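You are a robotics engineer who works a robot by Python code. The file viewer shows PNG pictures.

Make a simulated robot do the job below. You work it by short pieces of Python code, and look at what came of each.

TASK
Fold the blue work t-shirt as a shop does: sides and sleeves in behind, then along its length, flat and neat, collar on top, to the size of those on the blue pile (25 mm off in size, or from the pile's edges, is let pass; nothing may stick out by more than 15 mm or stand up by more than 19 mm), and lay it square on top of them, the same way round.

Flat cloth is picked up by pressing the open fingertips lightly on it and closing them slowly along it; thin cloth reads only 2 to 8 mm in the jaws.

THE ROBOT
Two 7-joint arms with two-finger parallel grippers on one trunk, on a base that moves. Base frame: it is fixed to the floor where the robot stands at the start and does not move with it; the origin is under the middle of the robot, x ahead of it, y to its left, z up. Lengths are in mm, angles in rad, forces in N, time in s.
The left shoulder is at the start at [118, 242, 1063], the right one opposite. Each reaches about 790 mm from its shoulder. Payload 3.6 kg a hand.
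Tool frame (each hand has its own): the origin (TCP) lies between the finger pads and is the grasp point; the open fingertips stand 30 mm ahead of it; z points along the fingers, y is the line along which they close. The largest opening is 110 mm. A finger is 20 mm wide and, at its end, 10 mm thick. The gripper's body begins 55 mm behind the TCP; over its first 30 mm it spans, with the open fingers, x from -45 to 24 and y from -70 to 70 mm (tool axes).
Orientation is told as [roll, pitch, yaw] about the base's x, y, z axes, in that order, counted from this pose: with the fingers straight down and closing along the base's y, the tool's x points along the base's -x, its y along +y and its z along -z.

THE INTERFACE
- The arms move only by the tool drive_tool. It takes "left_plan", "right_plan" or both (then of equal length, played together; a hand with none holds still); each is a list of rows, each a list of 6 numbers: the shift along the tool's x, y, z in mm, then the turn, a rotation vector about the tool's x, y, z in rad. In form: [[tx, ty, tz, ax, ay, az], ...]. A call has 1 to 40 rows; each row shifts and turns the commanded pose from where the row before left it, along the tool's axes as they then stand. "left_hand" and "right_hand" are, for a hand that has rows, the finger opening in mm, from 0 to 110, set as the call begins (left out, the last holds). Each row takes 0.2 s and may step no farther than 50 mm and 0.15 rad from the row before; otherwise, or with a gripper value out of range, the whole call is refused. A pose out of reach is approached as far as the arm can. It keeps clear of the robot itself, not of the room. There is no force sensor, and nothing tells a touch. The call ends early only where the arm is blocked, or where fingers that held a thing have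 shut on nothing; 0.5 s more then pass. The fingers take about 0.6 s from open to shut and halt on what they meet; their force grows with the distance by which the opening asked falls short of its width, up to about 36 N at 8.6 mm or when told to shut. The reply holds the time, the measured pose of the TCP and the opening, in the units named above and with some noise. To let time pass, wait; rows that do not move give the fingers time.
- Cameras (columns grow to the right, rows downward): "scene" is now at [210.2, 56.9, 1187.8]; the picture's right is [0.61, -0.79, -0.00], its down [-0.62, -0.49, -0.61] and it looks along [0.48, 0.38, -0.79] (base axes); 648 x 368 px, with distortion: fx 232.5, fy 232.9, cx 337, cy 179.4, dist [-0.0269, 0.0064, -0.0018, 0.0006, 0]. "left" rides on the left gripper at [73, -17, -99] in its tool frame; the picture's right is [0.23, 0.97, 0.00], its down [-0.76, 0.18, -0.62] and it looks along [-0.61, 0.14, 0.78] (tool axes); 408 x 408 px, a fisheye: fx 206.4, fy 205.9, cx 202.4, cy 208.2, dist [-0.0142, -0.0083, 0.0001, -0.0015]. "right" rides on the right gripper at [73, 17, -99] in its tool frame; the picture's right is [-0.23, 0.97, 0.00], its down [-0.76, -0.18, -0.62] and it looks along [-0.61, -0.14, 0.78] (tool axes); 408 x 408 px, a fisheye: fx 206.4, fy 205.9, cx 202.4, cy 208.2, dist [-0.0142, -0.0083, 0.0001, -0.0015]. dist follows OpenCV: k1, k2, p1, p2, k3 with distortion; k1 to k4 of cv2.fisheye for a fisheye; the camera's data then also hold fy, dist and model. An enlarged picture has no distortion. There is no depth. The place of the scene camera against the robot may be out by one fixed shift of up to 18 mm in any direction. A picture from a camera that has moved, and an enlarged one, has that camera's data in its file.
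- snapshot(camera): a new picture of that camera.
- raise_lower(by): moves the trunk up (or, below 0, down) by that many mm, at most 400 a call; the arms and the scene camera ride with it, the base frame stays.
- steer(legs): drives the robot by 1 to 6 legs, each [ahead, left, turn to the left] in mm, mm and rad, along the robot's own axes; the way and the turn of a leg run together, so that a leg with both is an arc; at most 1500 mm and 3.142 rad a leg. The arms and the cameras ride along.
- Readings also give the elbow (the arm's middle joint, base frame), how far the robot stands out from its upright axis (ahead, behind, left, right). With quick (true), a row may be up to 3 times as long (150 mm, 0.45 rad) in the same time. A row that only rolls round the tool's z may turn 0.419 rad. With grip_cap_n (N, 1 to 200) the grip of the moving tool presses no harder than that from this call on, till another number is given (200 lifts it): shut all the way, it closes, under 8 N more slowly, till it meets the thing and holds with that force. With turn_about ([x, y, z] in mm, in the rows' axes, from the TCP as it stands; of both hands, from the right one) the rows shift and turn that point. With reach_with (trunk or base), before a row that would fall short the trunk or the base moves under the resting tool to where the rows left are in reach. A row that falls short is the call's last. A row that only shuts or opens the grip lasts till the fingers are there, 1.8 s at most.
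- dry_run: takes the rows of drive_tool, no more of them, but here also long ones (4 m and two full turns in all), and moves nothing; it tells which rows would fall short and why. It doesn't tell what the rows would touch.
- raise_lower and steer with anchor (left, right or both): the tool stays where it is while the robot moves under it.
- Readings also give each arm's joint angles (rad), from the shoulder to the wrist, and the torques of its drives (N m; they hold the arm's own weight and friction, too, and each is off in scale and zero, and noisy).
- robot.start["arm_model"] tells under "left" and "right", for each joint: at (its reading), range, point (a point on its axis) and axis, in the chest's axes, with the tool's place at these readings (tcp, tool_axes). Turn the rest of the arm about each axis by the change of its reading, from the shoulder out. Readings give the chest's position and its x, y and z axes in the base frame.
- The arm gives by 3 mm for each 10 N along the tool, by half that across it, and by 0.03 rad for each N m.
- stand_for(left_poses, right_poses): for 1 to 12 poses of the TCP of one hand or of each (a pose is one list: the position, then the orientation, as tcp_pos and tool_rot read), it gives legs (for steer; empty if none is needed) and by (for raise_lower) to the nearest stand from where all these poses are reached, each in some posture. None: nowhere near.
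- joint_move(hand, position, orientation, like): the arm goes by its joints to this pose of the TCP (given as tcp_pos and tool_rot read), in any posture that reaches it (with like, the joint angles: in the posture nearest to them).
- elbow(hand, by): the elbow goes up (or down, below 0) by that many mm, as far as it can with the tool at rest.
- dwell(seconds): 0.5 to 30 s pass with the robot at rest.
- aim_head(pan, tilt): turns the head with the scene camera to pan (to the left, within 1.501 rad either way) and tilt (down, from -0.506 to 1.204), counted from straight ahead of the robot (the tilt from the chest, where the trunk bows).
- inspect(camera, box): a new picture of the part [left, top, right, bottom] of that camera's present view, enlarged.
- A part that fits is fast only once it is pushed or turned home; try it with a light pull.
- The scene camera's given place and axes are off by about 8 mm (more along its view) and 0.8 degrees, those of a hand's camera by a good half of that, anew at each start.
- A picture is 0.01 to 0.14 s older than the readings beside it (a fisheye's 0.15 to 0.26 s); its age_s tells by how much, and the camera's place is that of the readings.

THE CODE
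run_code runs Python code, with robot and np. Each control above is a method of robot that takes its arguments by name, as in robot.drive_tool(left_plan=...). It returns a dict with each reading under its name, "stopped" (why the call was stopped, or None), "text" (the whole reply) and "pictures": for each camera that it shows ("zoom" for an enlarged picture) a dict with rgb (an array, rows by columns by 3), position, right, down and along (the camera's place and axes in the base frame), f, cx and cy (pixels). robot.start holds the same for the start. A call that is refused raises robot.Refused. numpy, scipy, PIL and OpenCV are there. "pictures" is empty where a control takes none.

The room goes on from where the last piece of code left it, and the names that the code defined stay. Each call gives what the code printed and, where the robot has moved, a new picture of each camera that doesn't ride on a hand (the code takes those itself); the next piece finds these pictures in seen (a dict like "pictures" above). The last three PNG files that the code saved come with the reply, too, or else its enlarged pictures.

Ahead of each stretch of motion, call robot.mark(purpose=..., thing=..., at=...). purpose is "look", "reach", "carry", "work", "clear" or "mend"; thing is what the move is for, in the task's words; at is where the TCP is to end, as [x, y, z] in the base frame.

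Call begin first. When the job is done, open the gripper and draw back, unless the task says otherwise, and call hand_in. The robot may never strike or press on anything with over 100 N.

Request:
begin()

```text
The code runs in /workdir/runs/start0.
time_s: 0.0
left_tcp_pos: [350.7, 397.7, 1056.3]
left_tool_rot: [0.002, -0.004, 0.007]
left_finger_gap: 110.1
left_joint angles: [0.646, 2.276, -0.119, 2.162, 2.829, -1.756, 0.922]
left_joint torques: [2.9, 9.25, 6.44, -4.42, 0.0, 0.01, -0.03]
left_elbow: [73.0, 482.0, 1259.1]
right_tcp_pos: [349.8, 13.8, 1043.6]
right_tool_rot: [-0.005, 0.002, -0.004]
right_finger_gap: 110.1
right_joint angles: [2.269, 0.175, -1.37, 1.95, -1.765, 2.04, -1.984]
right_joint torques: [13.12, 3.26, 5.04, -2.76, -0.06, 0.04, 0.1]
right_elbow: [400.0, -268.0, 1196.0]
trunk travel left (down, up): [-181.0, 582.0]
robot x, y, heading: [0.5, 1.3, 0.004]
stands out: [470.0, 270.0, 560.0, 330.0]
chest position: [99.0, 0.3, 1068.1]
chest axes: [[0.9618, 0.0, -0.2739], [0.0, 1.0, -0.0002], [0.2739, 0.0002, 0.9618]]
head pan, tilt: [0.661, 0.913]
at 0 s; pictures: scene
```

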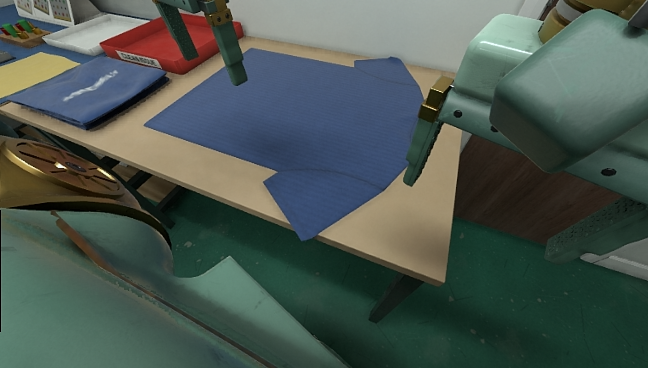

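```python
import numpy as np, cv2, json
from PIL import Image
print(robot.start.keys())
for k,v in robot.start.items():
    if k not in('pictures',): print(k, v)
p=robot.start['pictures']['scene']
print({k:v for k,v in p.items() if k!='rgb'})
def save(p,name,scale=1):
    im=Image.fromarray(p['rgb'])
    if scale!=1: im=im.resize((int(im.width*scale),int(im.height*scale)),Image.LANCZOS)
    im.save(name)
rl=robot.snapshot(camera='left'); rr=robot.snapshot(camera='right')
save(rl['pictures']['left'],'l.png',2); save(rr['pictures']['right'],'r.png',2)
save(p,'s.png',2.5)
print({k:v for k,v in rl['pictures']['left'].items() if k!='rgb'})
```

```text
dict_keys(['stopped', 'text', 'time_s', 'left_tcp_pos', 'left_tool_rot', 'left_finger_gap', 'left_joint angles', 'left_joint torques', 'left_elbow', 'right_tcp_pos', 'right_tool_rot', 'right_finger_gap', 'right_joint angles', 'right_joint torques', 'right_elbow', 'trunk travel left (down, up)', 'robot x, y, heading', 'stands out', 'chest position', 'chest axes', 'head pan, tilt', 'pictures', 'arm_model'])
stopped None
text time_s: 0.0
left_tcp_pos: [350.7, 397.7, 1056.3]
left_tool_rot: [0.002, -0.004, 0.007]
left_finger_gap: 110.1
left_joint angles: [0.646, 2.276, -0.119, 2.162, 2.829, -1.756, 0.922]
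left_joint torques: [2.9, 9.25, 6.44, -4.42, 0.0, 0.01, -0.03]
left_elbow: [73.0, 482.0, 1259.1]
right_tcp_pos: [349.8, 13.8, 1043.6]
right_tool_rot: [-0.005, 0.002, -0.004]
right_finger_gap: 110.1
right_joint angles: [2.269, 0.175, -1.37, 1.95, -1.765, 2.04, -1.984]
right_joint torques: [13.12, 3.26, 5.04, -2.76, -0.06, 0.04, 0.1]
right_elbow: [400.0, -268.0, 1196.0]
trunk travel left (down, up): [-181.0, 582.0]
robot x, y, heading: [0.5, 1.3, 0.004]
stands out: [470.0, 270.0, 560.0, 330.0]
chest position: [99.0, 0.3, 1068.1]
chest axes: [[0.9618, 0.0, -0.2739], [0.0, 1.0, -0.0002], [0.2739, 0.0002, 0.9618]]
head pan, tilt: [0.661, 0.913]
time_s 0.0
left_tcp_pos [350.7, 397.7, 1056.3]
left_tool_rot [0.002, -0.004, 0.007]
left_finger_gap 110.1
left_joint angles [0.646, 2.276, -0.119, 2.162, 2.829, -1.756, 0.922]
left_joint torques [2.9, 9.25, 6.44, -4.42, 0.0, 0.01, -0.03]
left_elbow [73.0, 482.0, 1259.1]
right_tcp_pos [349.8, 13.8, 1043.6]
right_tool_rot [-0.005, 0.002, -0.004]
right_finger_gap 110.1
right_joint angles [2.269, 0.175, -1.37, 1.95, -1.765, 2.04, -1.984]
right_joint torques [13.12, 3.26, 5.04, -2.76, -0.06, 0.04, 0.1]
right_elbow [400.0, -268.0, 1196.0]
trunk travel left (down, up) [-181.0, 582.0]
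robot x, y, heading [0.5, 1.3, 0.004]
stands out [470.0, 270.0, 560.0, 330.0]
chest position [99.0, 0.3, 1068.1]
chest axes [[0.9618, 0.0, -0.2739], [0.0, 1.0, -0.0002], [0.2739, 0.0002, 0.9618]]
head pan, tilt [0.661, 0.913]
arm_model {'left': {'at': [0.64542, 2.27539, -0.11798, 2.16281, 2.82831, -1.75615, 0.92153], 'range': [[-1.15192, 2.96706], [-0.40143, 2.56563], [-2.56563, 2.56563], [0.03491, 2.51327], [-2.86234, 2.86234], [-2.86234, 2.86234], [-3.00197, 3.00197]], 'point': [[19.4, 173.5, 0.2], [19.4, 241.5, 0.2], [-17.1, 312.8, 48.6], [-77.6, 481.4, 176.9], [11.6, 467.7, 211.7], [191.8, 396.9, 240.6], [207.1, 397.0, 187.8]], 'axis': [[0.0, -1.0, -0.0002], [0.7985, -0.0001, 0.6019], [0.3899, -0.7618, -0.5174], [0.3614, 0.6434, -0.6749], [-0.9204, 0.3619, -0.1479], [-0.7979, -0.529, 0.2891], [-0.2771, -0.0026, 0.9609]], 'slides': [False, False, False, False, False, False, False], 'tcp': [244.5, 397.4, 58.1], 'tool_axes': [[-0.9608, -0.0062, -0.2771], [-0.0066, 1.0, 0.0008], [0.2771, 0.0026, -0.9609]]}, 'right': {'at': [2.2691, 0.17488, -1.37078, 1.94953, -1.76366, 2.04081, -1.98444], 'range': [[-1.15192, 2.96706], [-0.40143, 2.56563], [-2.56563, 2.56563], [0.03491, 2.51327], [-2.86234, 2.86234], [-2.86234, 2.86234], [-3.00197, 3.00197]], 'point': [[19.4, -173.9, 0.1], [19.4, -241.9, 0.1], [89.9, -258.2, 59.4], [254.7, -268.1, 205.4], [249.7, -173.8, 226.2], [195.5, 14.4, 228.0], [210.5, 14.1, 175.1]], 'axis': [[0.0, -1.0, -0.0002], [0.6434, 0.0002, -0.7655], [0.7539, -0.174, 0.6335], [-0.657, -0.1959, 0.728], [-0.2763, 0.961, 0.0092], [-0.6252, 0.3474, -0.6989], [0.2724, -0.0056, -0.9622]], 'slides': [False, False, False, False, False, False, False], 'tcp': [247.3, 13.3, 45.2], 'tool_axes': [[-0.9622, 0.0028, -0.2724], [0.0042, 1.0, -0.0046], [0.2724, -0.0056, -0.9622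]]}}
{'position': array([ 210.2,   56.9, 1187.8]), 'right': array([ 6.144e-01, -7.890e-01, -2.000e-04]), 'down': array([-0.6248, -0.4864, -0.6108]), 'along': array([ 0.4818,  0.3754, -0.7918]), 'f': 232.5, 'cx': 337.0, 'cy': 179.4, 'fy': 232.9, 'dist': array([-0.0269,  0.0064, -0.0018,  0.0006,  0.    ]), 'model': 'radial', 'age_s': 0.047}
{'position': array([ 277.4,  379.2, 1154.5]), 'right': array([-0.2344,  0.9721,  0.0016]), 'down': array([0.7587, 0.1819, 0.6256]), 'along': array([ 0.6078,  0.148 , -0.7802]), 'f': 206.4, 'cx': 202.4, 'cy': 208.2, 'fy': 205.9, 'dist': array([-0.0142, -0.0083,  0.0001, -0.0015]), 'model': 'fisheye', 'age_s': 0.214}
at 0 s; pictures: l.png, r.png, s.png
```

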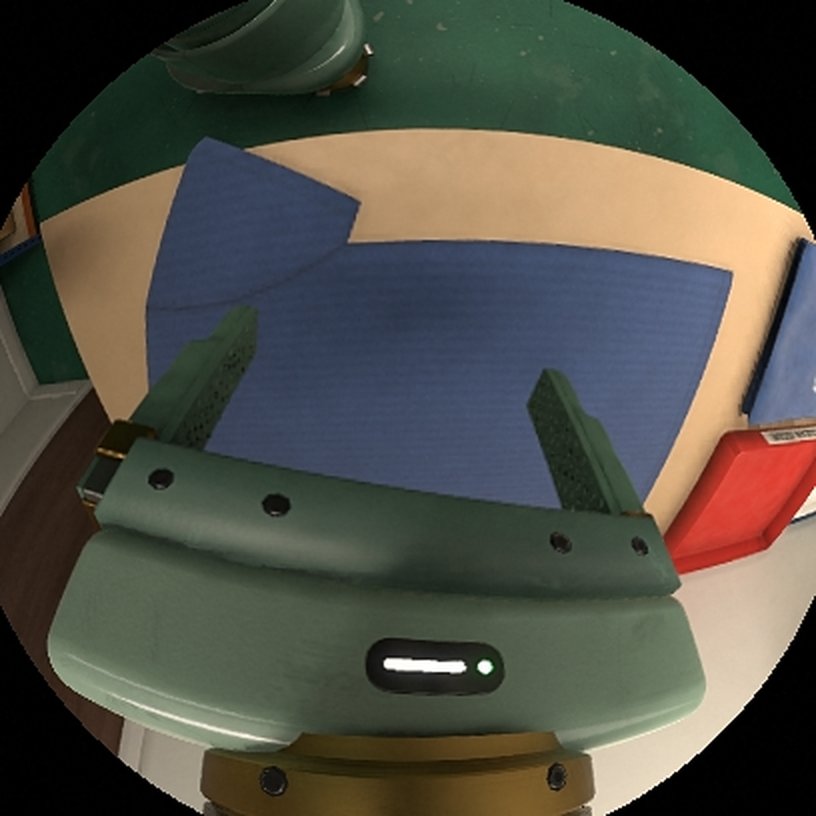

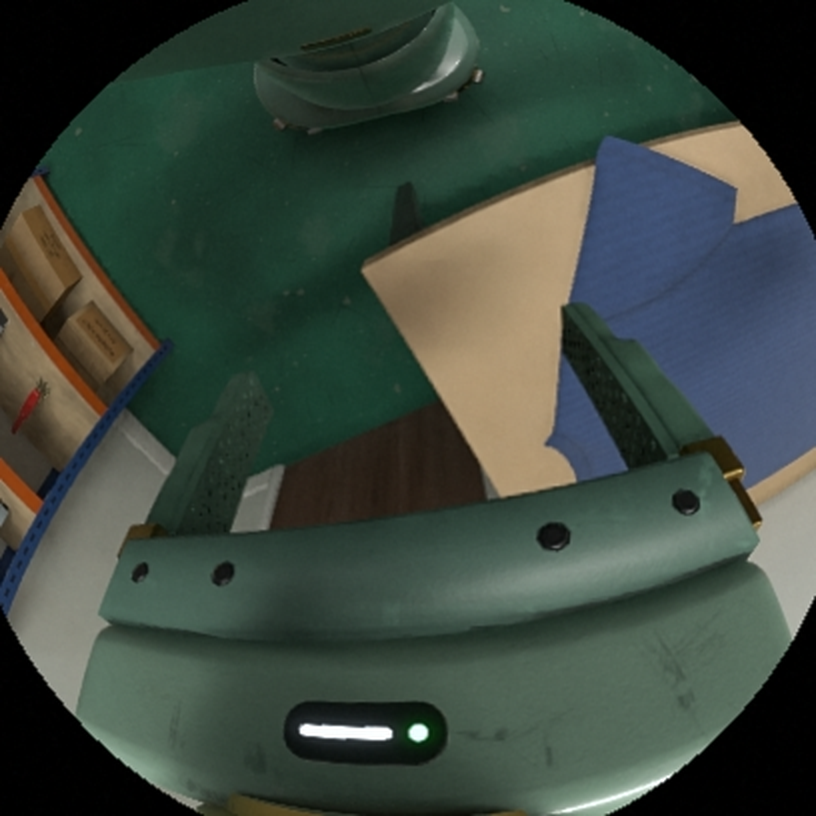

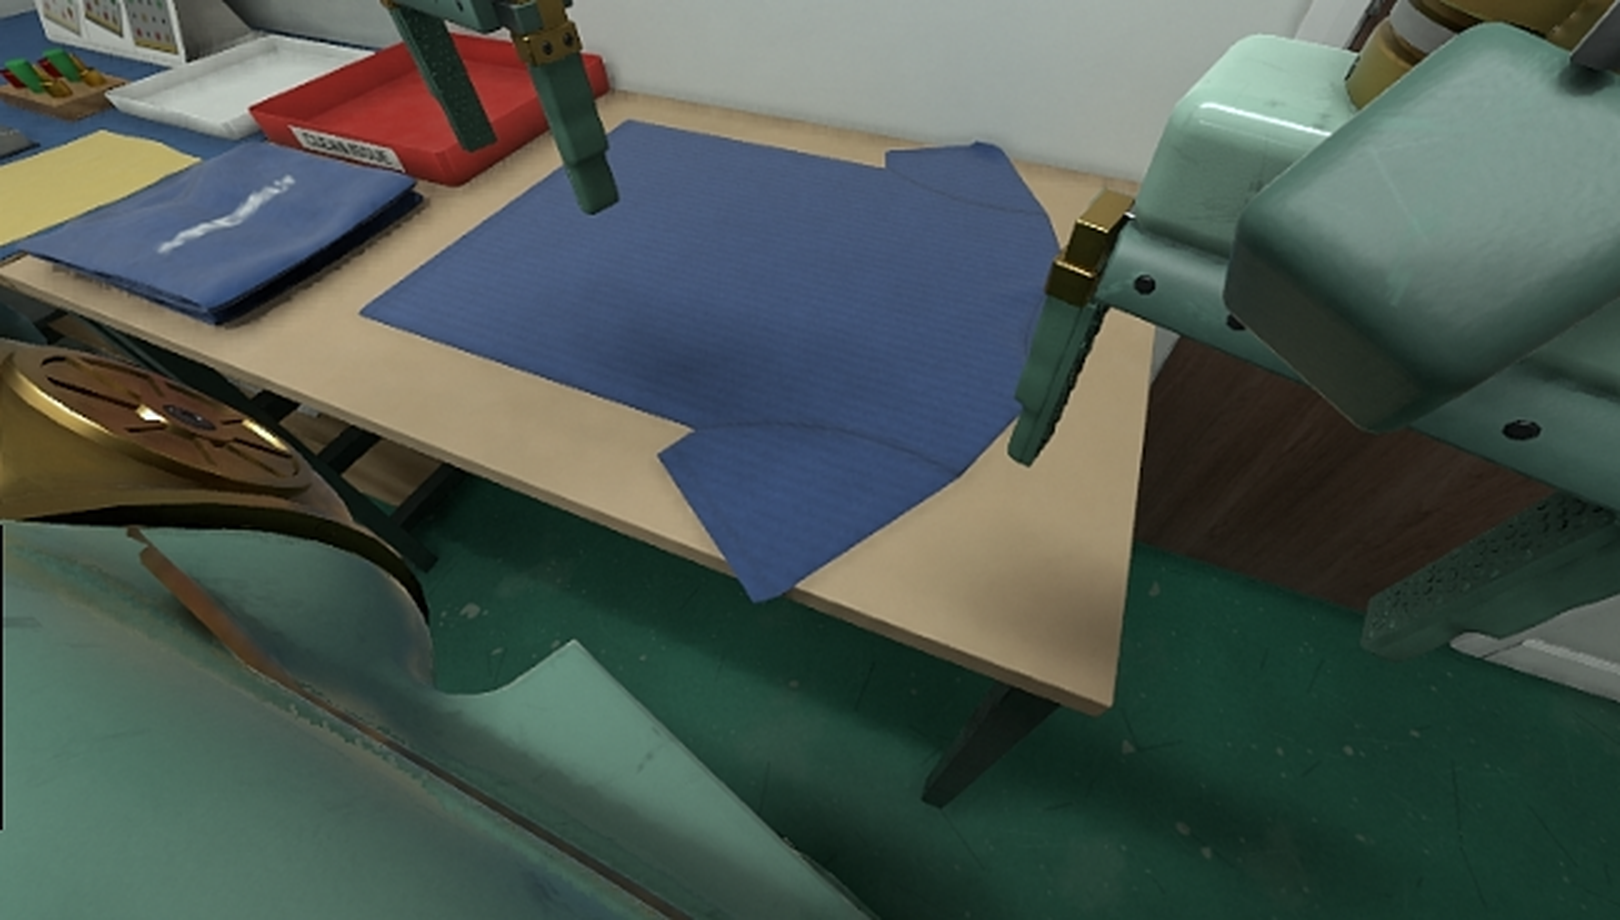

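```python
def ray(p,u,v):
    u=np.atleast_1d(np.array(u,float)); v=np.atleast_1d(np.array(v,float))
    fy=p.get('fy',p['f']); K=np.array([[p['f'],0,p['cx']],[0,fy,p['cy']],[0,0,1]],float)
    pts=np.stack([u,v],-1).reshape(-1,1,2)
    m=p.get('model',None)
    if m=='fisheye':
        x=(u-p['cx'])/p['f']; y=(v-p['cy'])/fy; rd=np.hypot(x,y); th=rd.copy(); k=p['dist']
        for _ in range(20):
            th=rd/(1+k[0]*th**2+k[1]*th**4+k[2]*th**6+k[3]*th**8)
        s=np.sin(th)/np.maximum(rd,1e-9); d=np.stack([x*s,y*s,np.cos(th)],-1)
    elif m is not None and 'dist' in p and np.any(p['dist']):
        n=cv2.undistortPoints(pts,K,np.array(p['dist'],float)).reshape(-1,2); d=np.c_[n,np.ones(len(n))]
    else:
        d=np.stack([(u-p['cx'])/p['f'],(v-p['cy'])/fy,np.ones_like(u)],-1)
    R=np.stack([p['right'],p['down'],p['along']],0)
    d=d@R; d/=np.linalg.norm(d,axis=1,keepdims=True)
    return d if len(d)>1 else d[0]
def proj(p,P):
    P=np.array(P,float); R=np.stack([p['right'],p['down'],p['along']],0)
    c=(P-p['position'])@R.T; fy=p.get('fy',p['f']); m=p.get('model',None)
    if m=='fisheye':
        r=np.hypot(c[...,0],c[...,1]); th=np.arctan2(r,c[...,2]); k=p['dist']
        td=th*(1+k[0]*th**2+k[1]*th**4+k[2]*th**6+k[3]*th**8); x=c[...,0]/np.maximum(r,1e-9)*td; y=c[...,1]/np.maximum(r,1e-9)*td
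        bad=th>1.3
    else:
        z=np.maximum(c[...,2],1e-6); x=c[...,0]/z; y=c[...,1]/z; bad=(c[...,2]<1)|(x*x+y*y>4)
        if m is not None and 'dist' in p:
            k1,k2,p1,p2,k3=p['dist']; r2=x*x+y*y; g=1+k1*r2+k2*r2**2+k3*r2**3
            x,y=x*g+2*p1*x*y+p2*(r2+2*x*x), y*g+p1*(r2+2*y*y)+2*p2*x*y
    u=np.where(bad,-1e4,x*p['f']+p['cx']); v=np.where(bad,-1e4,y*fy+p['cy'])
    return np.stack([u,v],-1)
def onz(p,u,v,z):
    d=ray(p,u,v); return p['position']+d*((z-p['position'][2])/d[...,2])[...,None] if d.ndim>1 else p['position']+d*(z-p['position'][2])/d[2]
def tri(obs):
    A=np.zeros((3,3)); b=np.zeros(3)
    for p,u,v in obs:
        d=ray(p,u,v); M=np.eye(3)-np.outer(d,d); A+=M; b+=M@p['position']
    X=np.linalg.solve(A,b)
    res=[np.linalg.norm((np.eye(3)-np.outer(ray(p,u,v),ray(p,u,v)))@(X-p['position'])) for p,u,v in obs]
    return X.round(1),np.round(res,1)
S0=robot.start['pictures']['scene']; L0=rl['pictures']['left']; R0=rr['pictures']['right']
def s(u,v): return (S0,(u+.5)/2.5-.5,(v+.5)/2.5-.5)
def l(u,v): return (L0,(u+.5)/2-.5,(v+.5)/2-.5)
def r_(u,v): return (R0,(u+.5)/2-.5,(v+.5)/2-.5)
print('hem near',tri([s(360,314),l(733,271)]))
print('sleeve low',tri([s(659,455),l(361,203),r_(737,188)]), tri([l(361,203),r_(737,188)]))
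print('armpit',tri([s(694,429),l(348,243),r_(733,224)]))
print('sleeve tip',tri([s(757,602),l(206,137),r_(607,137)]))
print('table corner',tri([s(1112,706),l(40,224),r_(362,268)]))
z=robot.inspect(camera='scene',box=[0,40,180,142]); save(z['pictures']['zoom'],'z1.png',1); Z1=z['pictures']['zoom']
print(Z1['rgb'].shape,{k:v for k,v in Z1.items() if k!='rgb'})
z=robot.inspect(camera='scene',box=[250,40,480,250]); save(z['pictures']['zoom'],'z2.png',1)
```

```text
hem near (array([271.1, 742.8, 805.2]), array([3.7, 3.7]))
sleeve low (array([339.1, 355.5, 800.5]), array([6.7, 1.1, 6.5])) (array([336.7, 356.2, 795.6]), array([2.8, 2.8]))
armpit (array([377.9, 352.1, 799.2]), array([6.4, 1.1, 5.8]))
sleeve tip (array([295.6, 204.1, 795.1]), array([7.8, 2.2, 6.6]))
table corner (array([382. , -25.8, 795.4]), array([9.8, 2.6, 9.4]))
(372, 648, 3) {'position': array([ 210.2,   56.9, 1187.8]), 'right': array([ 6.144e-01, -7.890e-01, -2.000e-04]), 'down': array([-0.6248, -0.4864, -0.6108]), 'along': array([ 0.4818,  0.3754, -0.7918]), 'f': 798.9, 'cx': 1194.1, 'cy': 494.6, 'age_s': 0.047}
at 0 s; pictures: z1.png, z2.png
```

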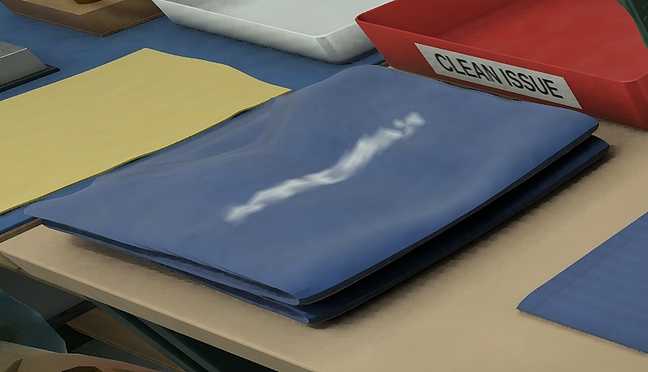

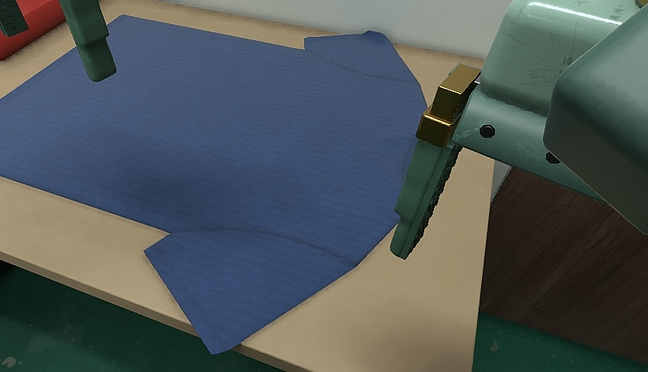

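```python
def ortho(p,z,xr,yr,res=1.0,grid=100,name=None,pts=None):
    # image up = +x, image left = +y
    xs=np.arange(xr[1],xr[0],-res); ys=np.arange(yr[1],yr[0],-res)
    X,Y=np.meshgrid(xs,ys,indexing='ij'); P=np.stack([X,Y,np.full_like(X,z)],-1)
    uv=proj(p,P).astype(np.float32)
    im=cv2.remap(np.ascontiguousarray(p['rgb']),uv[...,0],uv[...,1],cv2.INTER_CUBIC)
    if grid:
        ov=im.copy()
        for x in np.arange(np.ceil(xr[0]/grid)*grid,xr[1],grid):
            r=int(round((xr[1]-x)/res)); cv2.line(ov,(0,r),(im.shape[1],r),(255,255,255),1)
        for y in np.arange(np.ceil(yr[0]/grid)*grid,yr[1],grid):
            c=int(round((yr[1]-y)/res)); cv2.line(ov,(c,0),(c,im.shape[0]),(255,255,255),1)
        im=cv2.addWeighted(im,0.75,ov,0.25,0)
        for x in np.arange(np.ceil(xr[0]/grid)*grid,xr[1],grid):
            r=int(round((xr[1]-x)/res)); cv2.putText(im,str(int(x)),(2,r-2),0,0.45,(255,255,0),1)
        for y in np.arange(np.ceil(yr[0]/grid)*grid,yr[1],grid):
            c=int(round((yr[1]-y)/res)); cv2.putText(im,str(int(y)),(c+2,12),0,0.45,(255,255,0),1)
    if pts is not None:
        for q in pts: cv2.circle(im,(int(round((yr[1]-q[1])/res)),int(round((xr[1]-q[0])/res))),3,(255,0,0),-1)
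    if name: Image.fromarray(im).save(name)
    return im
ortho(S0,798.,(0,1300),(-150,1400),1.0,name='o1.png')
ortho(L0,798.,(0,1300),(-150,1400),1.0,name='o2.png')
ortho(R0,798.,(0,1300),(-150,1400),1.0,name='o3.png')
```

```text
at 0 s; pictures: o1.png, o2.png, o3.png
```

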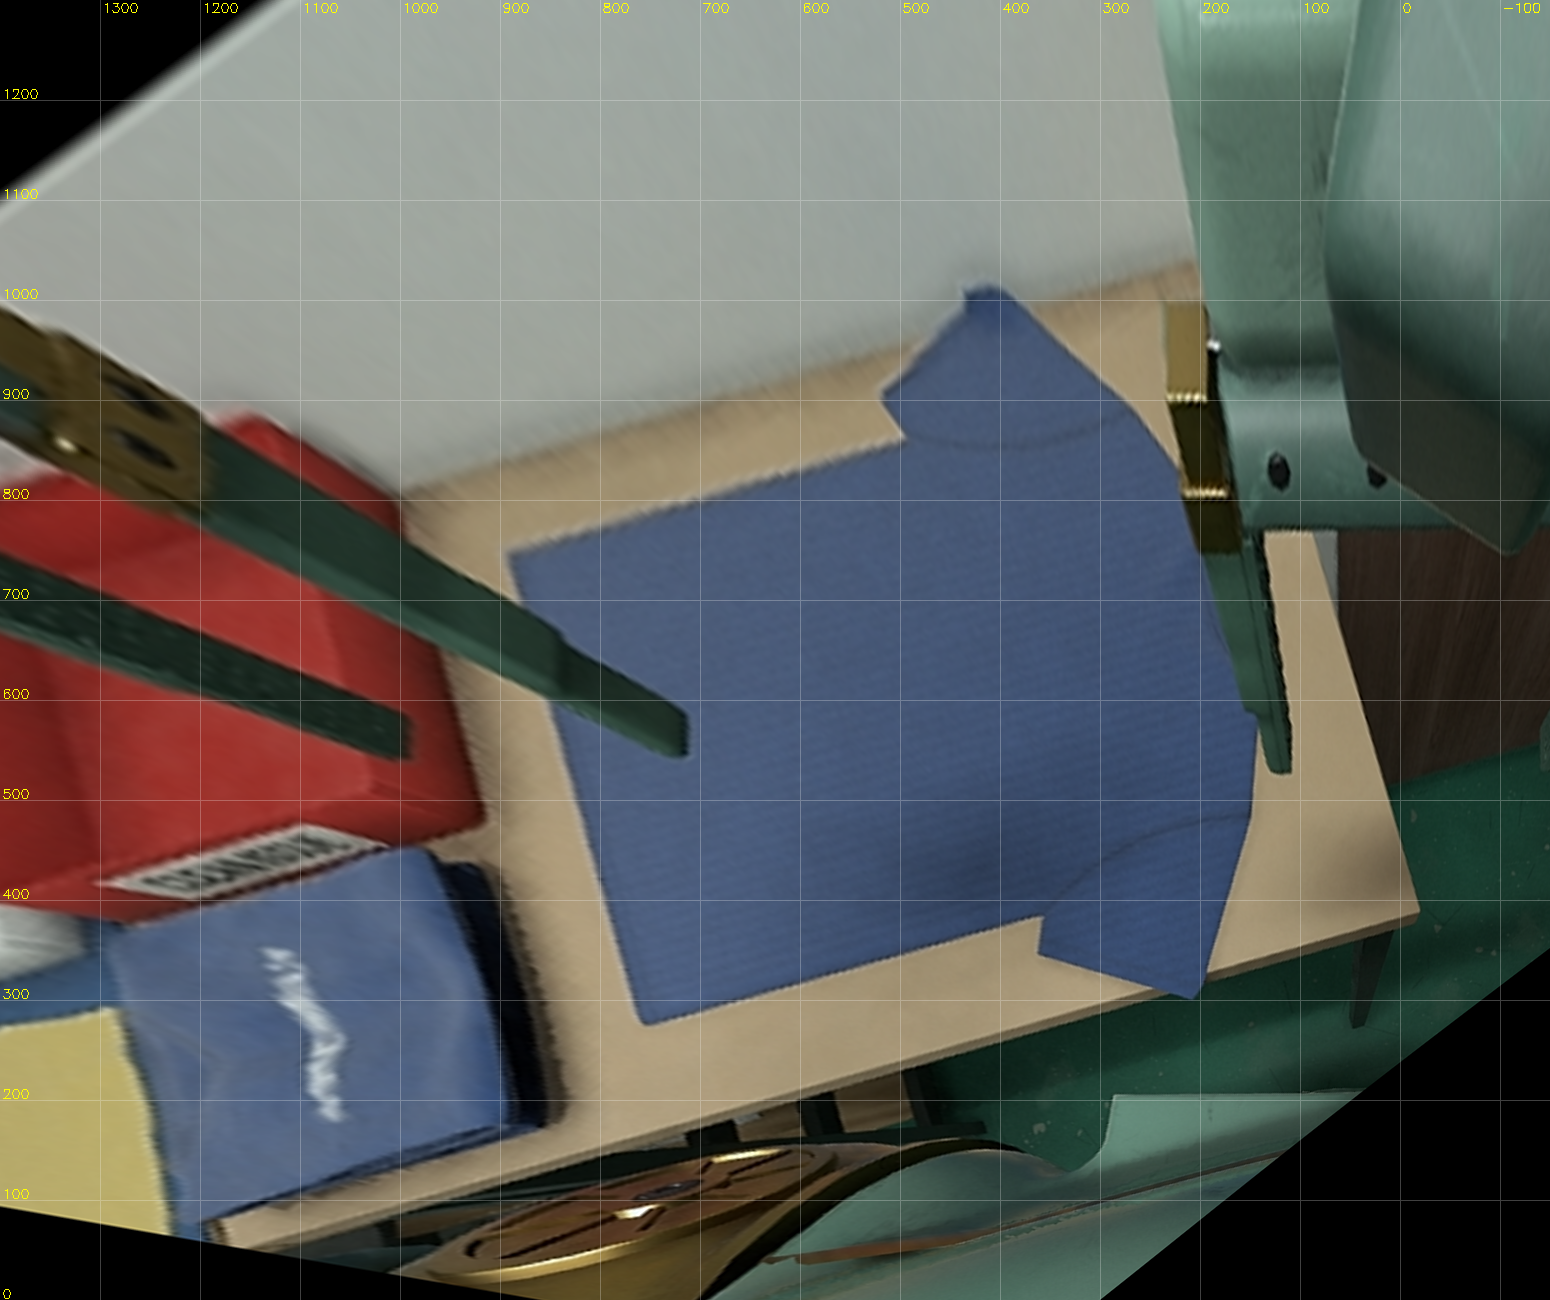

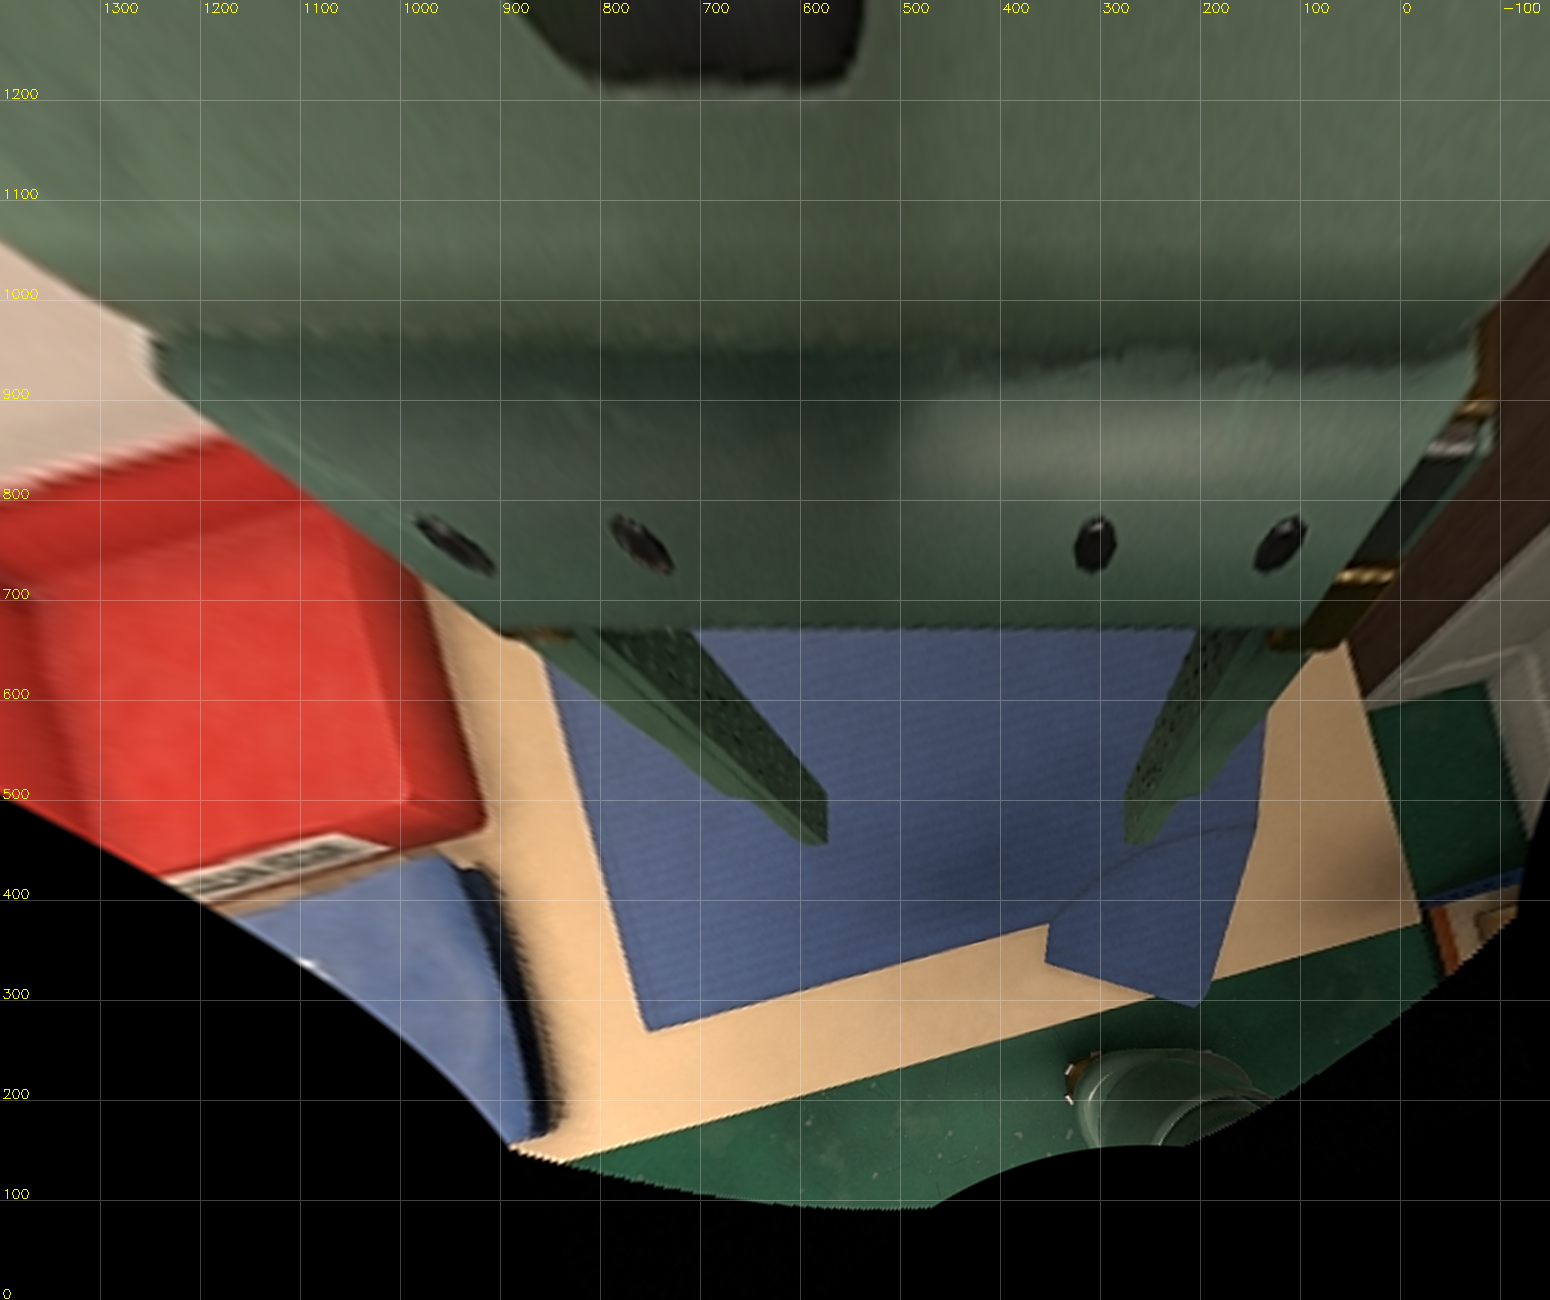

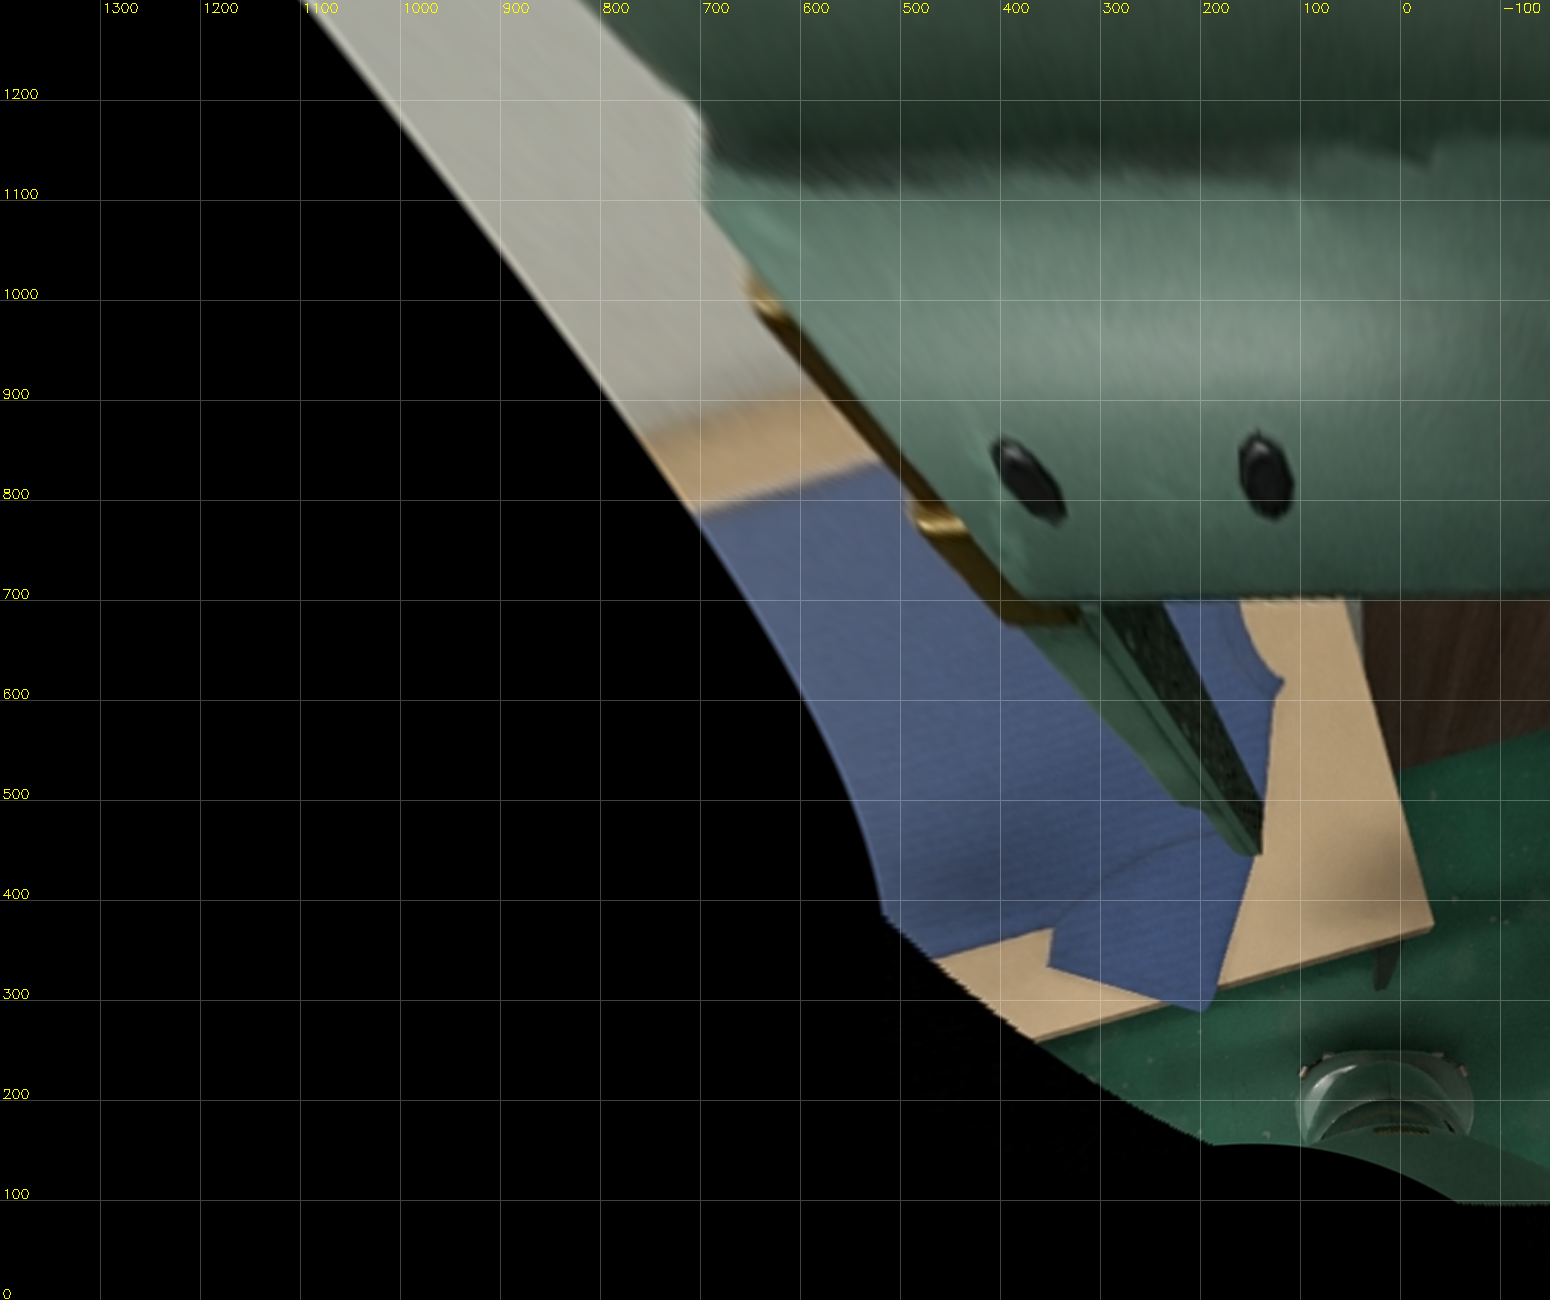

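```python
from scipy.spatial.transform import Rotation as Rot
TH=0.270; O=np.array([378.,-25.]); U=np.array([np.cos(TH),np.sin(TH)]); V=np.array([-np.sin(TH),np.cos(TH)])
def W(u,v,z): 
    q=O+u*U+v*V; return np.array([q[0],q[1],z])
def T(P):
    P=np.array(P,float); d=P[...,:2]-O; return np.stack([d@U,d@V,P[...,2]],-1).round(1)
R0m=np.diag([-1.,1,-1])
def rpy2R(r): return Rot.from_euler('xyz',r).as_matrix()@R0m
def R2rpy(R): return Rot.from_matrix(R@R0m.T).as_euler('xyz')
def ori(tilt=0.,yaw=0.,side=0.):
    # tilt>0: fingers point toward the wall (+u); side>0: fingers point toward +v ; yaw about own vertical first
    return (Rot.from_euler('z',TH)*Rot.from_euler('y',-tilt)*Rot.from_euler('x',side)*Rot.from_euler('z',yaw)).as_matrix()@R0m
def pose(u,v,z,R): return list(map(float,W(u,v,z)))+list(map(float,R2rpy(R)))
print(ori(0.5)[:,2], ori(0,0,0.5)[:,2])
for tilt in (0,0.3,0.5,0.7):
  for uu in (600,):
    try:
        a=robot.stand_for(left_poses=[pose(uu-15,765,828,ori(tilt))],right_poses=[pose(uu+40,270,828,ori(tilt))])
        print(tilt,a['text'])
    except robot.Refused as e: print(e)
a=robot.stand_for(left_poses=[pose(115,765,828,ori(0))],right_poses=[pose(20,270,828,ori(0))]); print(a['text'])
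print(T([0,0,0]))
z=robot.inspect(camera='right',box=[100,0,300,150]); save(z['pictures']['zoom'],'z1.png',1)
z=robot.inspect(camera='scene',box=[0,100,240,300]); save(z['pictures']['zoom'],'z2.png',1)
```

```text
[ 0.46205638  0.12787786 -0.87758256] [-0.12787786  0.46205638 -0.87758256]
0 legs: None
by: None
0.3 legs: None
by: None
0.5 legs: None
by: None
0.7 legs: [[150.0, 525.0, 0.0], [0.0, 0.0, 0.262]]
by: 100.0
legs: [[0.0, 75.0, 0.0]]
by: 0.0
[-357.6  124.9    0. ]
at 0 s; pictures: scene, z1.png, z2.png
```

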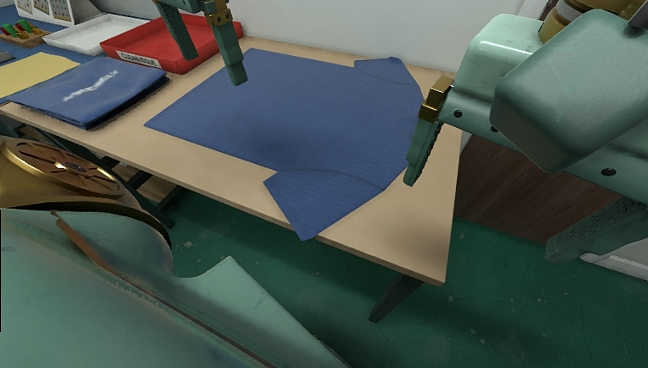

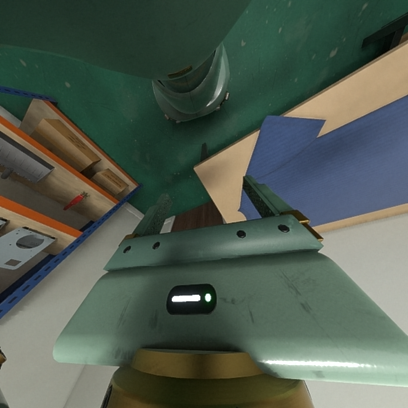

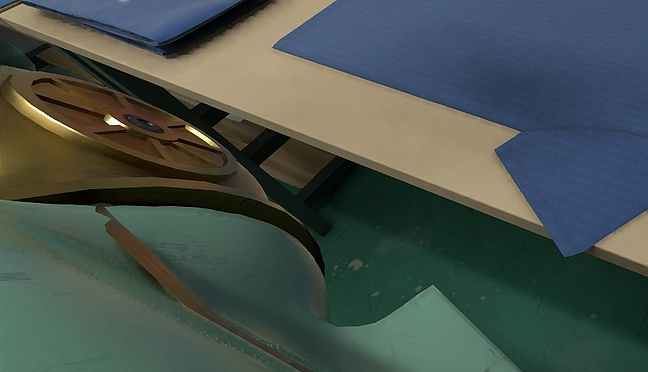

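```python
from scipy.optimize import least_squares
AM=robot.start['arm_model']
def fk(h,q,full=False):
    m=AM[h]; R=np.eye(3); t=np.zeros(3); pts=[]
    for i in range(7):
        a=np.array(m['axis'][i]); a=a/np.linalg.norm(a); p=np.array(m['point'][i]); pts.append(R@p+t)
        Ri=Rot.from_rotvec(a*(q[i]-m['at'][i])).as_matrix()
        t=t+R@(p-Ri@p); R=R@Ri
    P=R@np.array(m['tcp'])+t; Rt=R@np.array(m['tool_axes']).T
    return (P,Rt,pts) if full else (P,Rt)
def chest(r): return np.array(r['chest position']),np.array(r['chest axes']).T
st=robot.start
for h in('left','right'):
    c,C=chest(st); P,Rt,pts=fk(h,st[h+'_joint angles'],True); print(c+C@P,R2rpy(C@Rt),[np.round(c+C@p) for p in pts])
    for q4 in (0.035,0.3,1,2.0,2.5):
        q=np.array(st[h+'_joint angles']); q[3]=q4; P,Rt,pts=fk(h,q,True); print(q4,np.linalg.norm(pts[5]-pts[1]),np.linalg.norm(P-pts[5]))
def ik(h,P,R,c,C,q0):
    Pc=C.T@(P-c); Rc=C.T@R; rg=np.array(AM[h]['range'])
    def f(q):
        p,r=fk(h,q); return np.r_[p-Pc,200*Rot.from_matrix(r@Rc.T).as_rotvec(),0.3*(q-q0)]
    s_=least_squares(f,np.clip(q0,rg[:,0]+.051,rg[:,1]-.051),bounds=(rg[:,0]+.05,rg[:,1]-.05),max_nfev=60)
    return s_.x,np.linalg.norm(s_.fun[:6])
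def chest_at(u,v,hd=TH,cx=98.5,cz=1068,bow=0.2774):
    Rz=Rot.from_euler('z',hd).as_matrix(); return W(u,v,0)+Rz@np.array([cx,0,cz]), Rz@Rot.from_euler('y',bow).as_matrix()
for ub in(-180,-220):
  c,C=chest_at(ub,510)
  for tilt in (0,0.3,0.5,0.75):
    out=[]
    for uu in (450,500,550,600,640):
        q,e=ik('right',W(uu,260,828),ori(tilt),c,C,np.array(st['right_joint angles'])); out.append(round(e))
    print(ub,tilt,out,q.round(2))
```

```text
[ 350.06604124  397.90843778 1057.09349675] [ 0.00183635 -0.00349597  0.00825241] [array([ 118.,  174., 1063.]), array([ 118.,  242., 1063.]), array([  96.,  313., 1119.]), array([  73.,  482., 1259.]), array([ 168.,  468., 1269.]), array([ 349.,  398., 1247.]), array([ 350.,  398., 1192.])]
0.035 600.8789693912473 189.95733730714542
0.3 601.9367064809827 189.9573373071456
1 554.5763993303543 189.95733730714542
2.0 373.75965824630185 189.95733730714548
2.5 245.56418463816001 189.95733730714548
[ 349.37777902   13.80780396 1043.97185273] [-0.00423967 -0.00015131 -0.00229474] [array([ 118., -174., 1063.]), array([ 118., -242., 1063.]), array([ 202., -258., 1101.]), array([ 400., -268., 1196.]), array([ 401., -174., 1217.]), array([ 349.,   15., 1234.]), array([ 349.,   14., 1179.])]
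0.035 600.9953109189245 190.00076315357398
0.3 602.0395088131638 190.00076315357387
1 554.6351007798143 190.00076315357384
2.0 373.7431934522783 190.00076315357387
2.5 245.5090741473116 190.00076315357387
-180 0 [0, 19, 43, 69, 92] [ 1.92  0.23 -2.16  0.62 -1.57  1.19 -2.95]
-180 0.3 [0, 0, 0, 25, 48] [ 1.89  0.23 -2.15  0.59 -1.57  1.02 -2.95]
-180 0.5 [0, 0, 0, 0, 20] [ 1.86  0.24 -2.12  0.57 -1.57  0.89 -2.95]
-180 0.75 [0, 0, 0, 0, 0] [ 1.71  0.36 -1.66  0.73 -2.16  0.82 -2.78]
-220 0 [15, 38, 63, 92, 116] [ 1.88  0.19 -2.15  0.52 -1.57  1.12 -2.95]
-220 0.3 [0, 0, 19, 48, 74] [ 1.85  0.18 -2.13  0.48 -1.57  0.95 -2.95]
-220 0.5 [0, 0, 0, 20, 48] [ 1.82  0.17 -2.1   0.44 -1.57  0.83 -2.95]
-220 0.75 [0, 0, 0, 0, 18] [ 1.76  0.16 -2.04  0.36 -1.57  0.63 -2.95]
at 0 s; pictures: none, as the robot has not moved
```

```python
robot.mark(purpose="look",thing="blue pile and the way to the table",at=[350,398,1056])
a=robot.aim_head(pan=1.25,tilt=0.75)
print(a['text']); S1=a['pictures']['scene'] if a['pictures'] else robot.snapshot(camera='scene')['pictures']['scene']
save(S1,'s.png',2)
```

```text
time_s: 1.4
left_tcp_pos: [350.7, 397.7, 1056.3]
left_tool_rot: [0.002, -0.004, 0.007]
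left_finger_gap: 110.1
left_joint angles: [0.646, 2.276, -0.119, 2.162, 2.829, -1.756, 0.922]
left_joint torques: [3.02, 9.18, 6.53, -4.44, 0.0, 0.01, -0.03]
left_elbow: [73.0, 482.0, 1259.1]
right_tcp_pos: [349.8, 13.8, 1043.6]
right_tool_rot: [-0.005, 0.002, -0.004]
right_finger_gap: 110.1
right_joint angles: [2.269, 0.175, -1.37, 1.95, -1.765, 2.04, -1.984]
right_joint torques: [13.05, 3.37, 4.93, -2.65, -0.12, 0.06, 0.11]
right_elbow: [400.0, -268.0, 1196.0]
trunk travel left (down, up): [-181.0, 582.0]
robot x, y, heading: [0.5, 1.3, 0.004]
stands out: [470.0, 270.0, 560.0, 330.0]
chest position: [99.0, 0.3, 1068.1]
chest axes: [[0.9618, -0.0001, -0.2739], [0.0, 1.0, -0.0002], [0.2739, 0.0002, 0.9618]]
head pan, tilt: [1.25, 0.752]
at 1 s; pictures: scene, s.png
```

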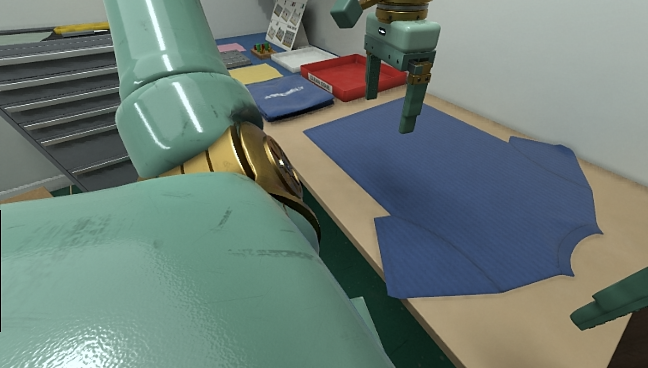

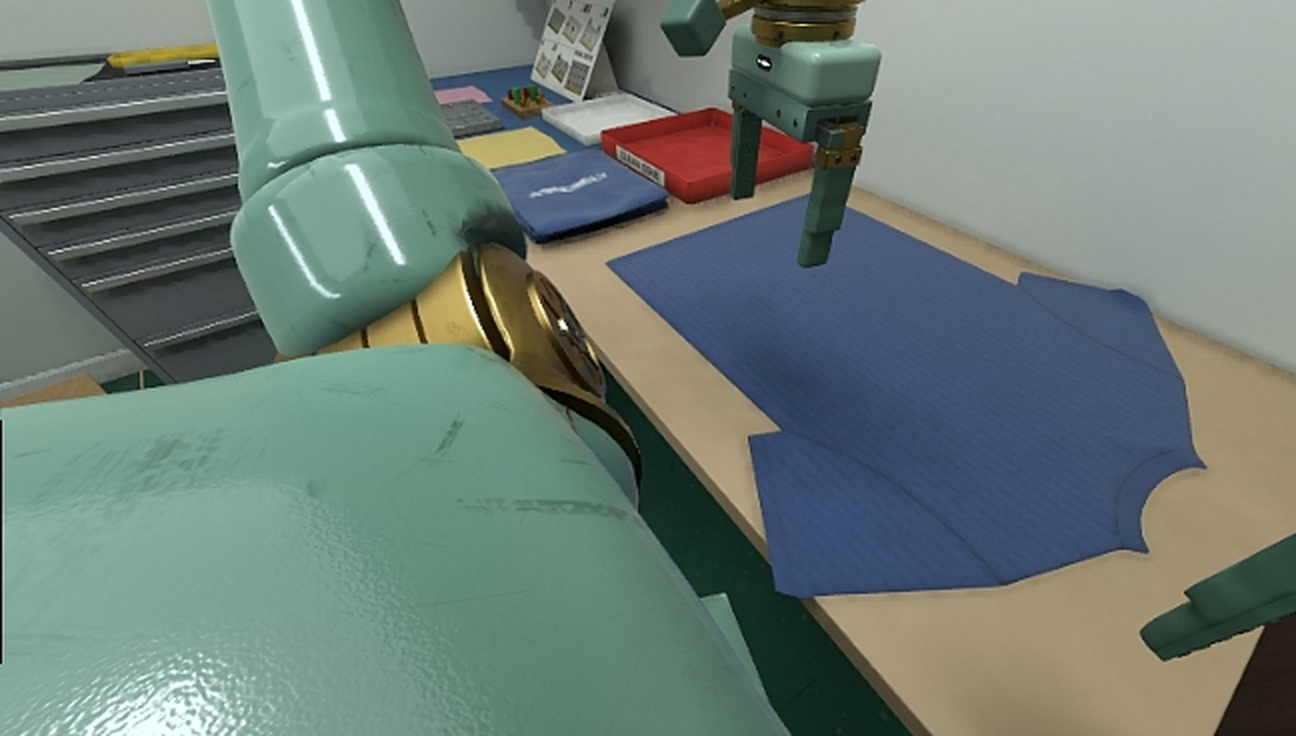

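```python
def orthoT(p,z,ur,vr,res=1.0,grid=100,name=None,pts=None,gain=1.0):
    us=np.arange(ur[1],ur[0],-res); vs=np.arange(vr[1],vr[0],-res)
    A,B=np.meshgrid(us,vs,indexing='ij'); P=np.stack([O[0]+A*U[0]+B*V[0],O[1]+A*U[1]+B*V[1],np.full_like(A,z,dtype=float)],-1)
    uv=proj(p,P).astype(np.float32)
    im=cv2.remap(np.ascontiguousarray(p['rgb']),uv[...,0],uv[...,1],cv2.INTER_CUBIC)
    if gain!=1: im=np.clip(im.astype(float)*gain,0,255).astype(np.uint8)
    if grid:
        ov=im.copy(); G=lambda a:np.arange(np.ceil(a[0]/grid)*grid,a[1],grid)
        for x in G(ur): r=int(round((ur[1]-x)/res)); cv2.line(ov,(0,r),(im.shape[1],r),(255,255,255),1)
        for y in G(vr): c=int(round((vr[1]-y)/res)); cv2.line(ov,(c,0),(c,im.shape[0]),(255,255,255),1)
        im=cv2.addWeighted(im,0.8,ov,0.2,0)
        for x in G(ur): r=int(round((ur[1]-x)/res)); cv2.putText(im,str(int(x)),(2,r-2),0,0.45,(255,255,0),1)
        for y in G(vr): c=int(round((vr[1]-y)/res)); cv2.putText(im,str(int(y)),(c+2,12),0,0.45,(255,255,0),1)
    if pts is not None:
        for q in pts: cv2.circle(im,(int(round((vr[1]-q[1])/res)),int(round((ur[1]-q[0])/res))),3,(255,0,0),-1)
    if name: Image.fromarray(im).save(name)
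    return im
print(S1['position'])
orthoT(S1,798.,(-100,800),(-50,1350),1.0,name='o1.png')
for uv,z in(((160,375),100),((0,215),700),((0,130),900),((80,380),0),((80,380),300),((0,390),0)):
    print(uv,T(onz(S1,uv[0]/2,uv[1]/2,z)))
z=robot.inspect(camera='scene',box=[230,0,380,130]); save(z['pictures']['zoom'],'z1.png',1.5)
```

```text
[ 170.2   98.5 1203.7]
(160, 375) [-1021.2  2066.9   100. ]
(0, 215) [-959.5 1970.9  700. ]
(0, 130) [-781.1 1825.1  900. ]
(80, 380) [-1347.5  2371.5     0. ]
(80, 380) [-1053.4  1824.    300. ]
(0, 390) [-1578.1  2463.3     0. ]
at 1 s; pictures: o1.png, z1.png
```

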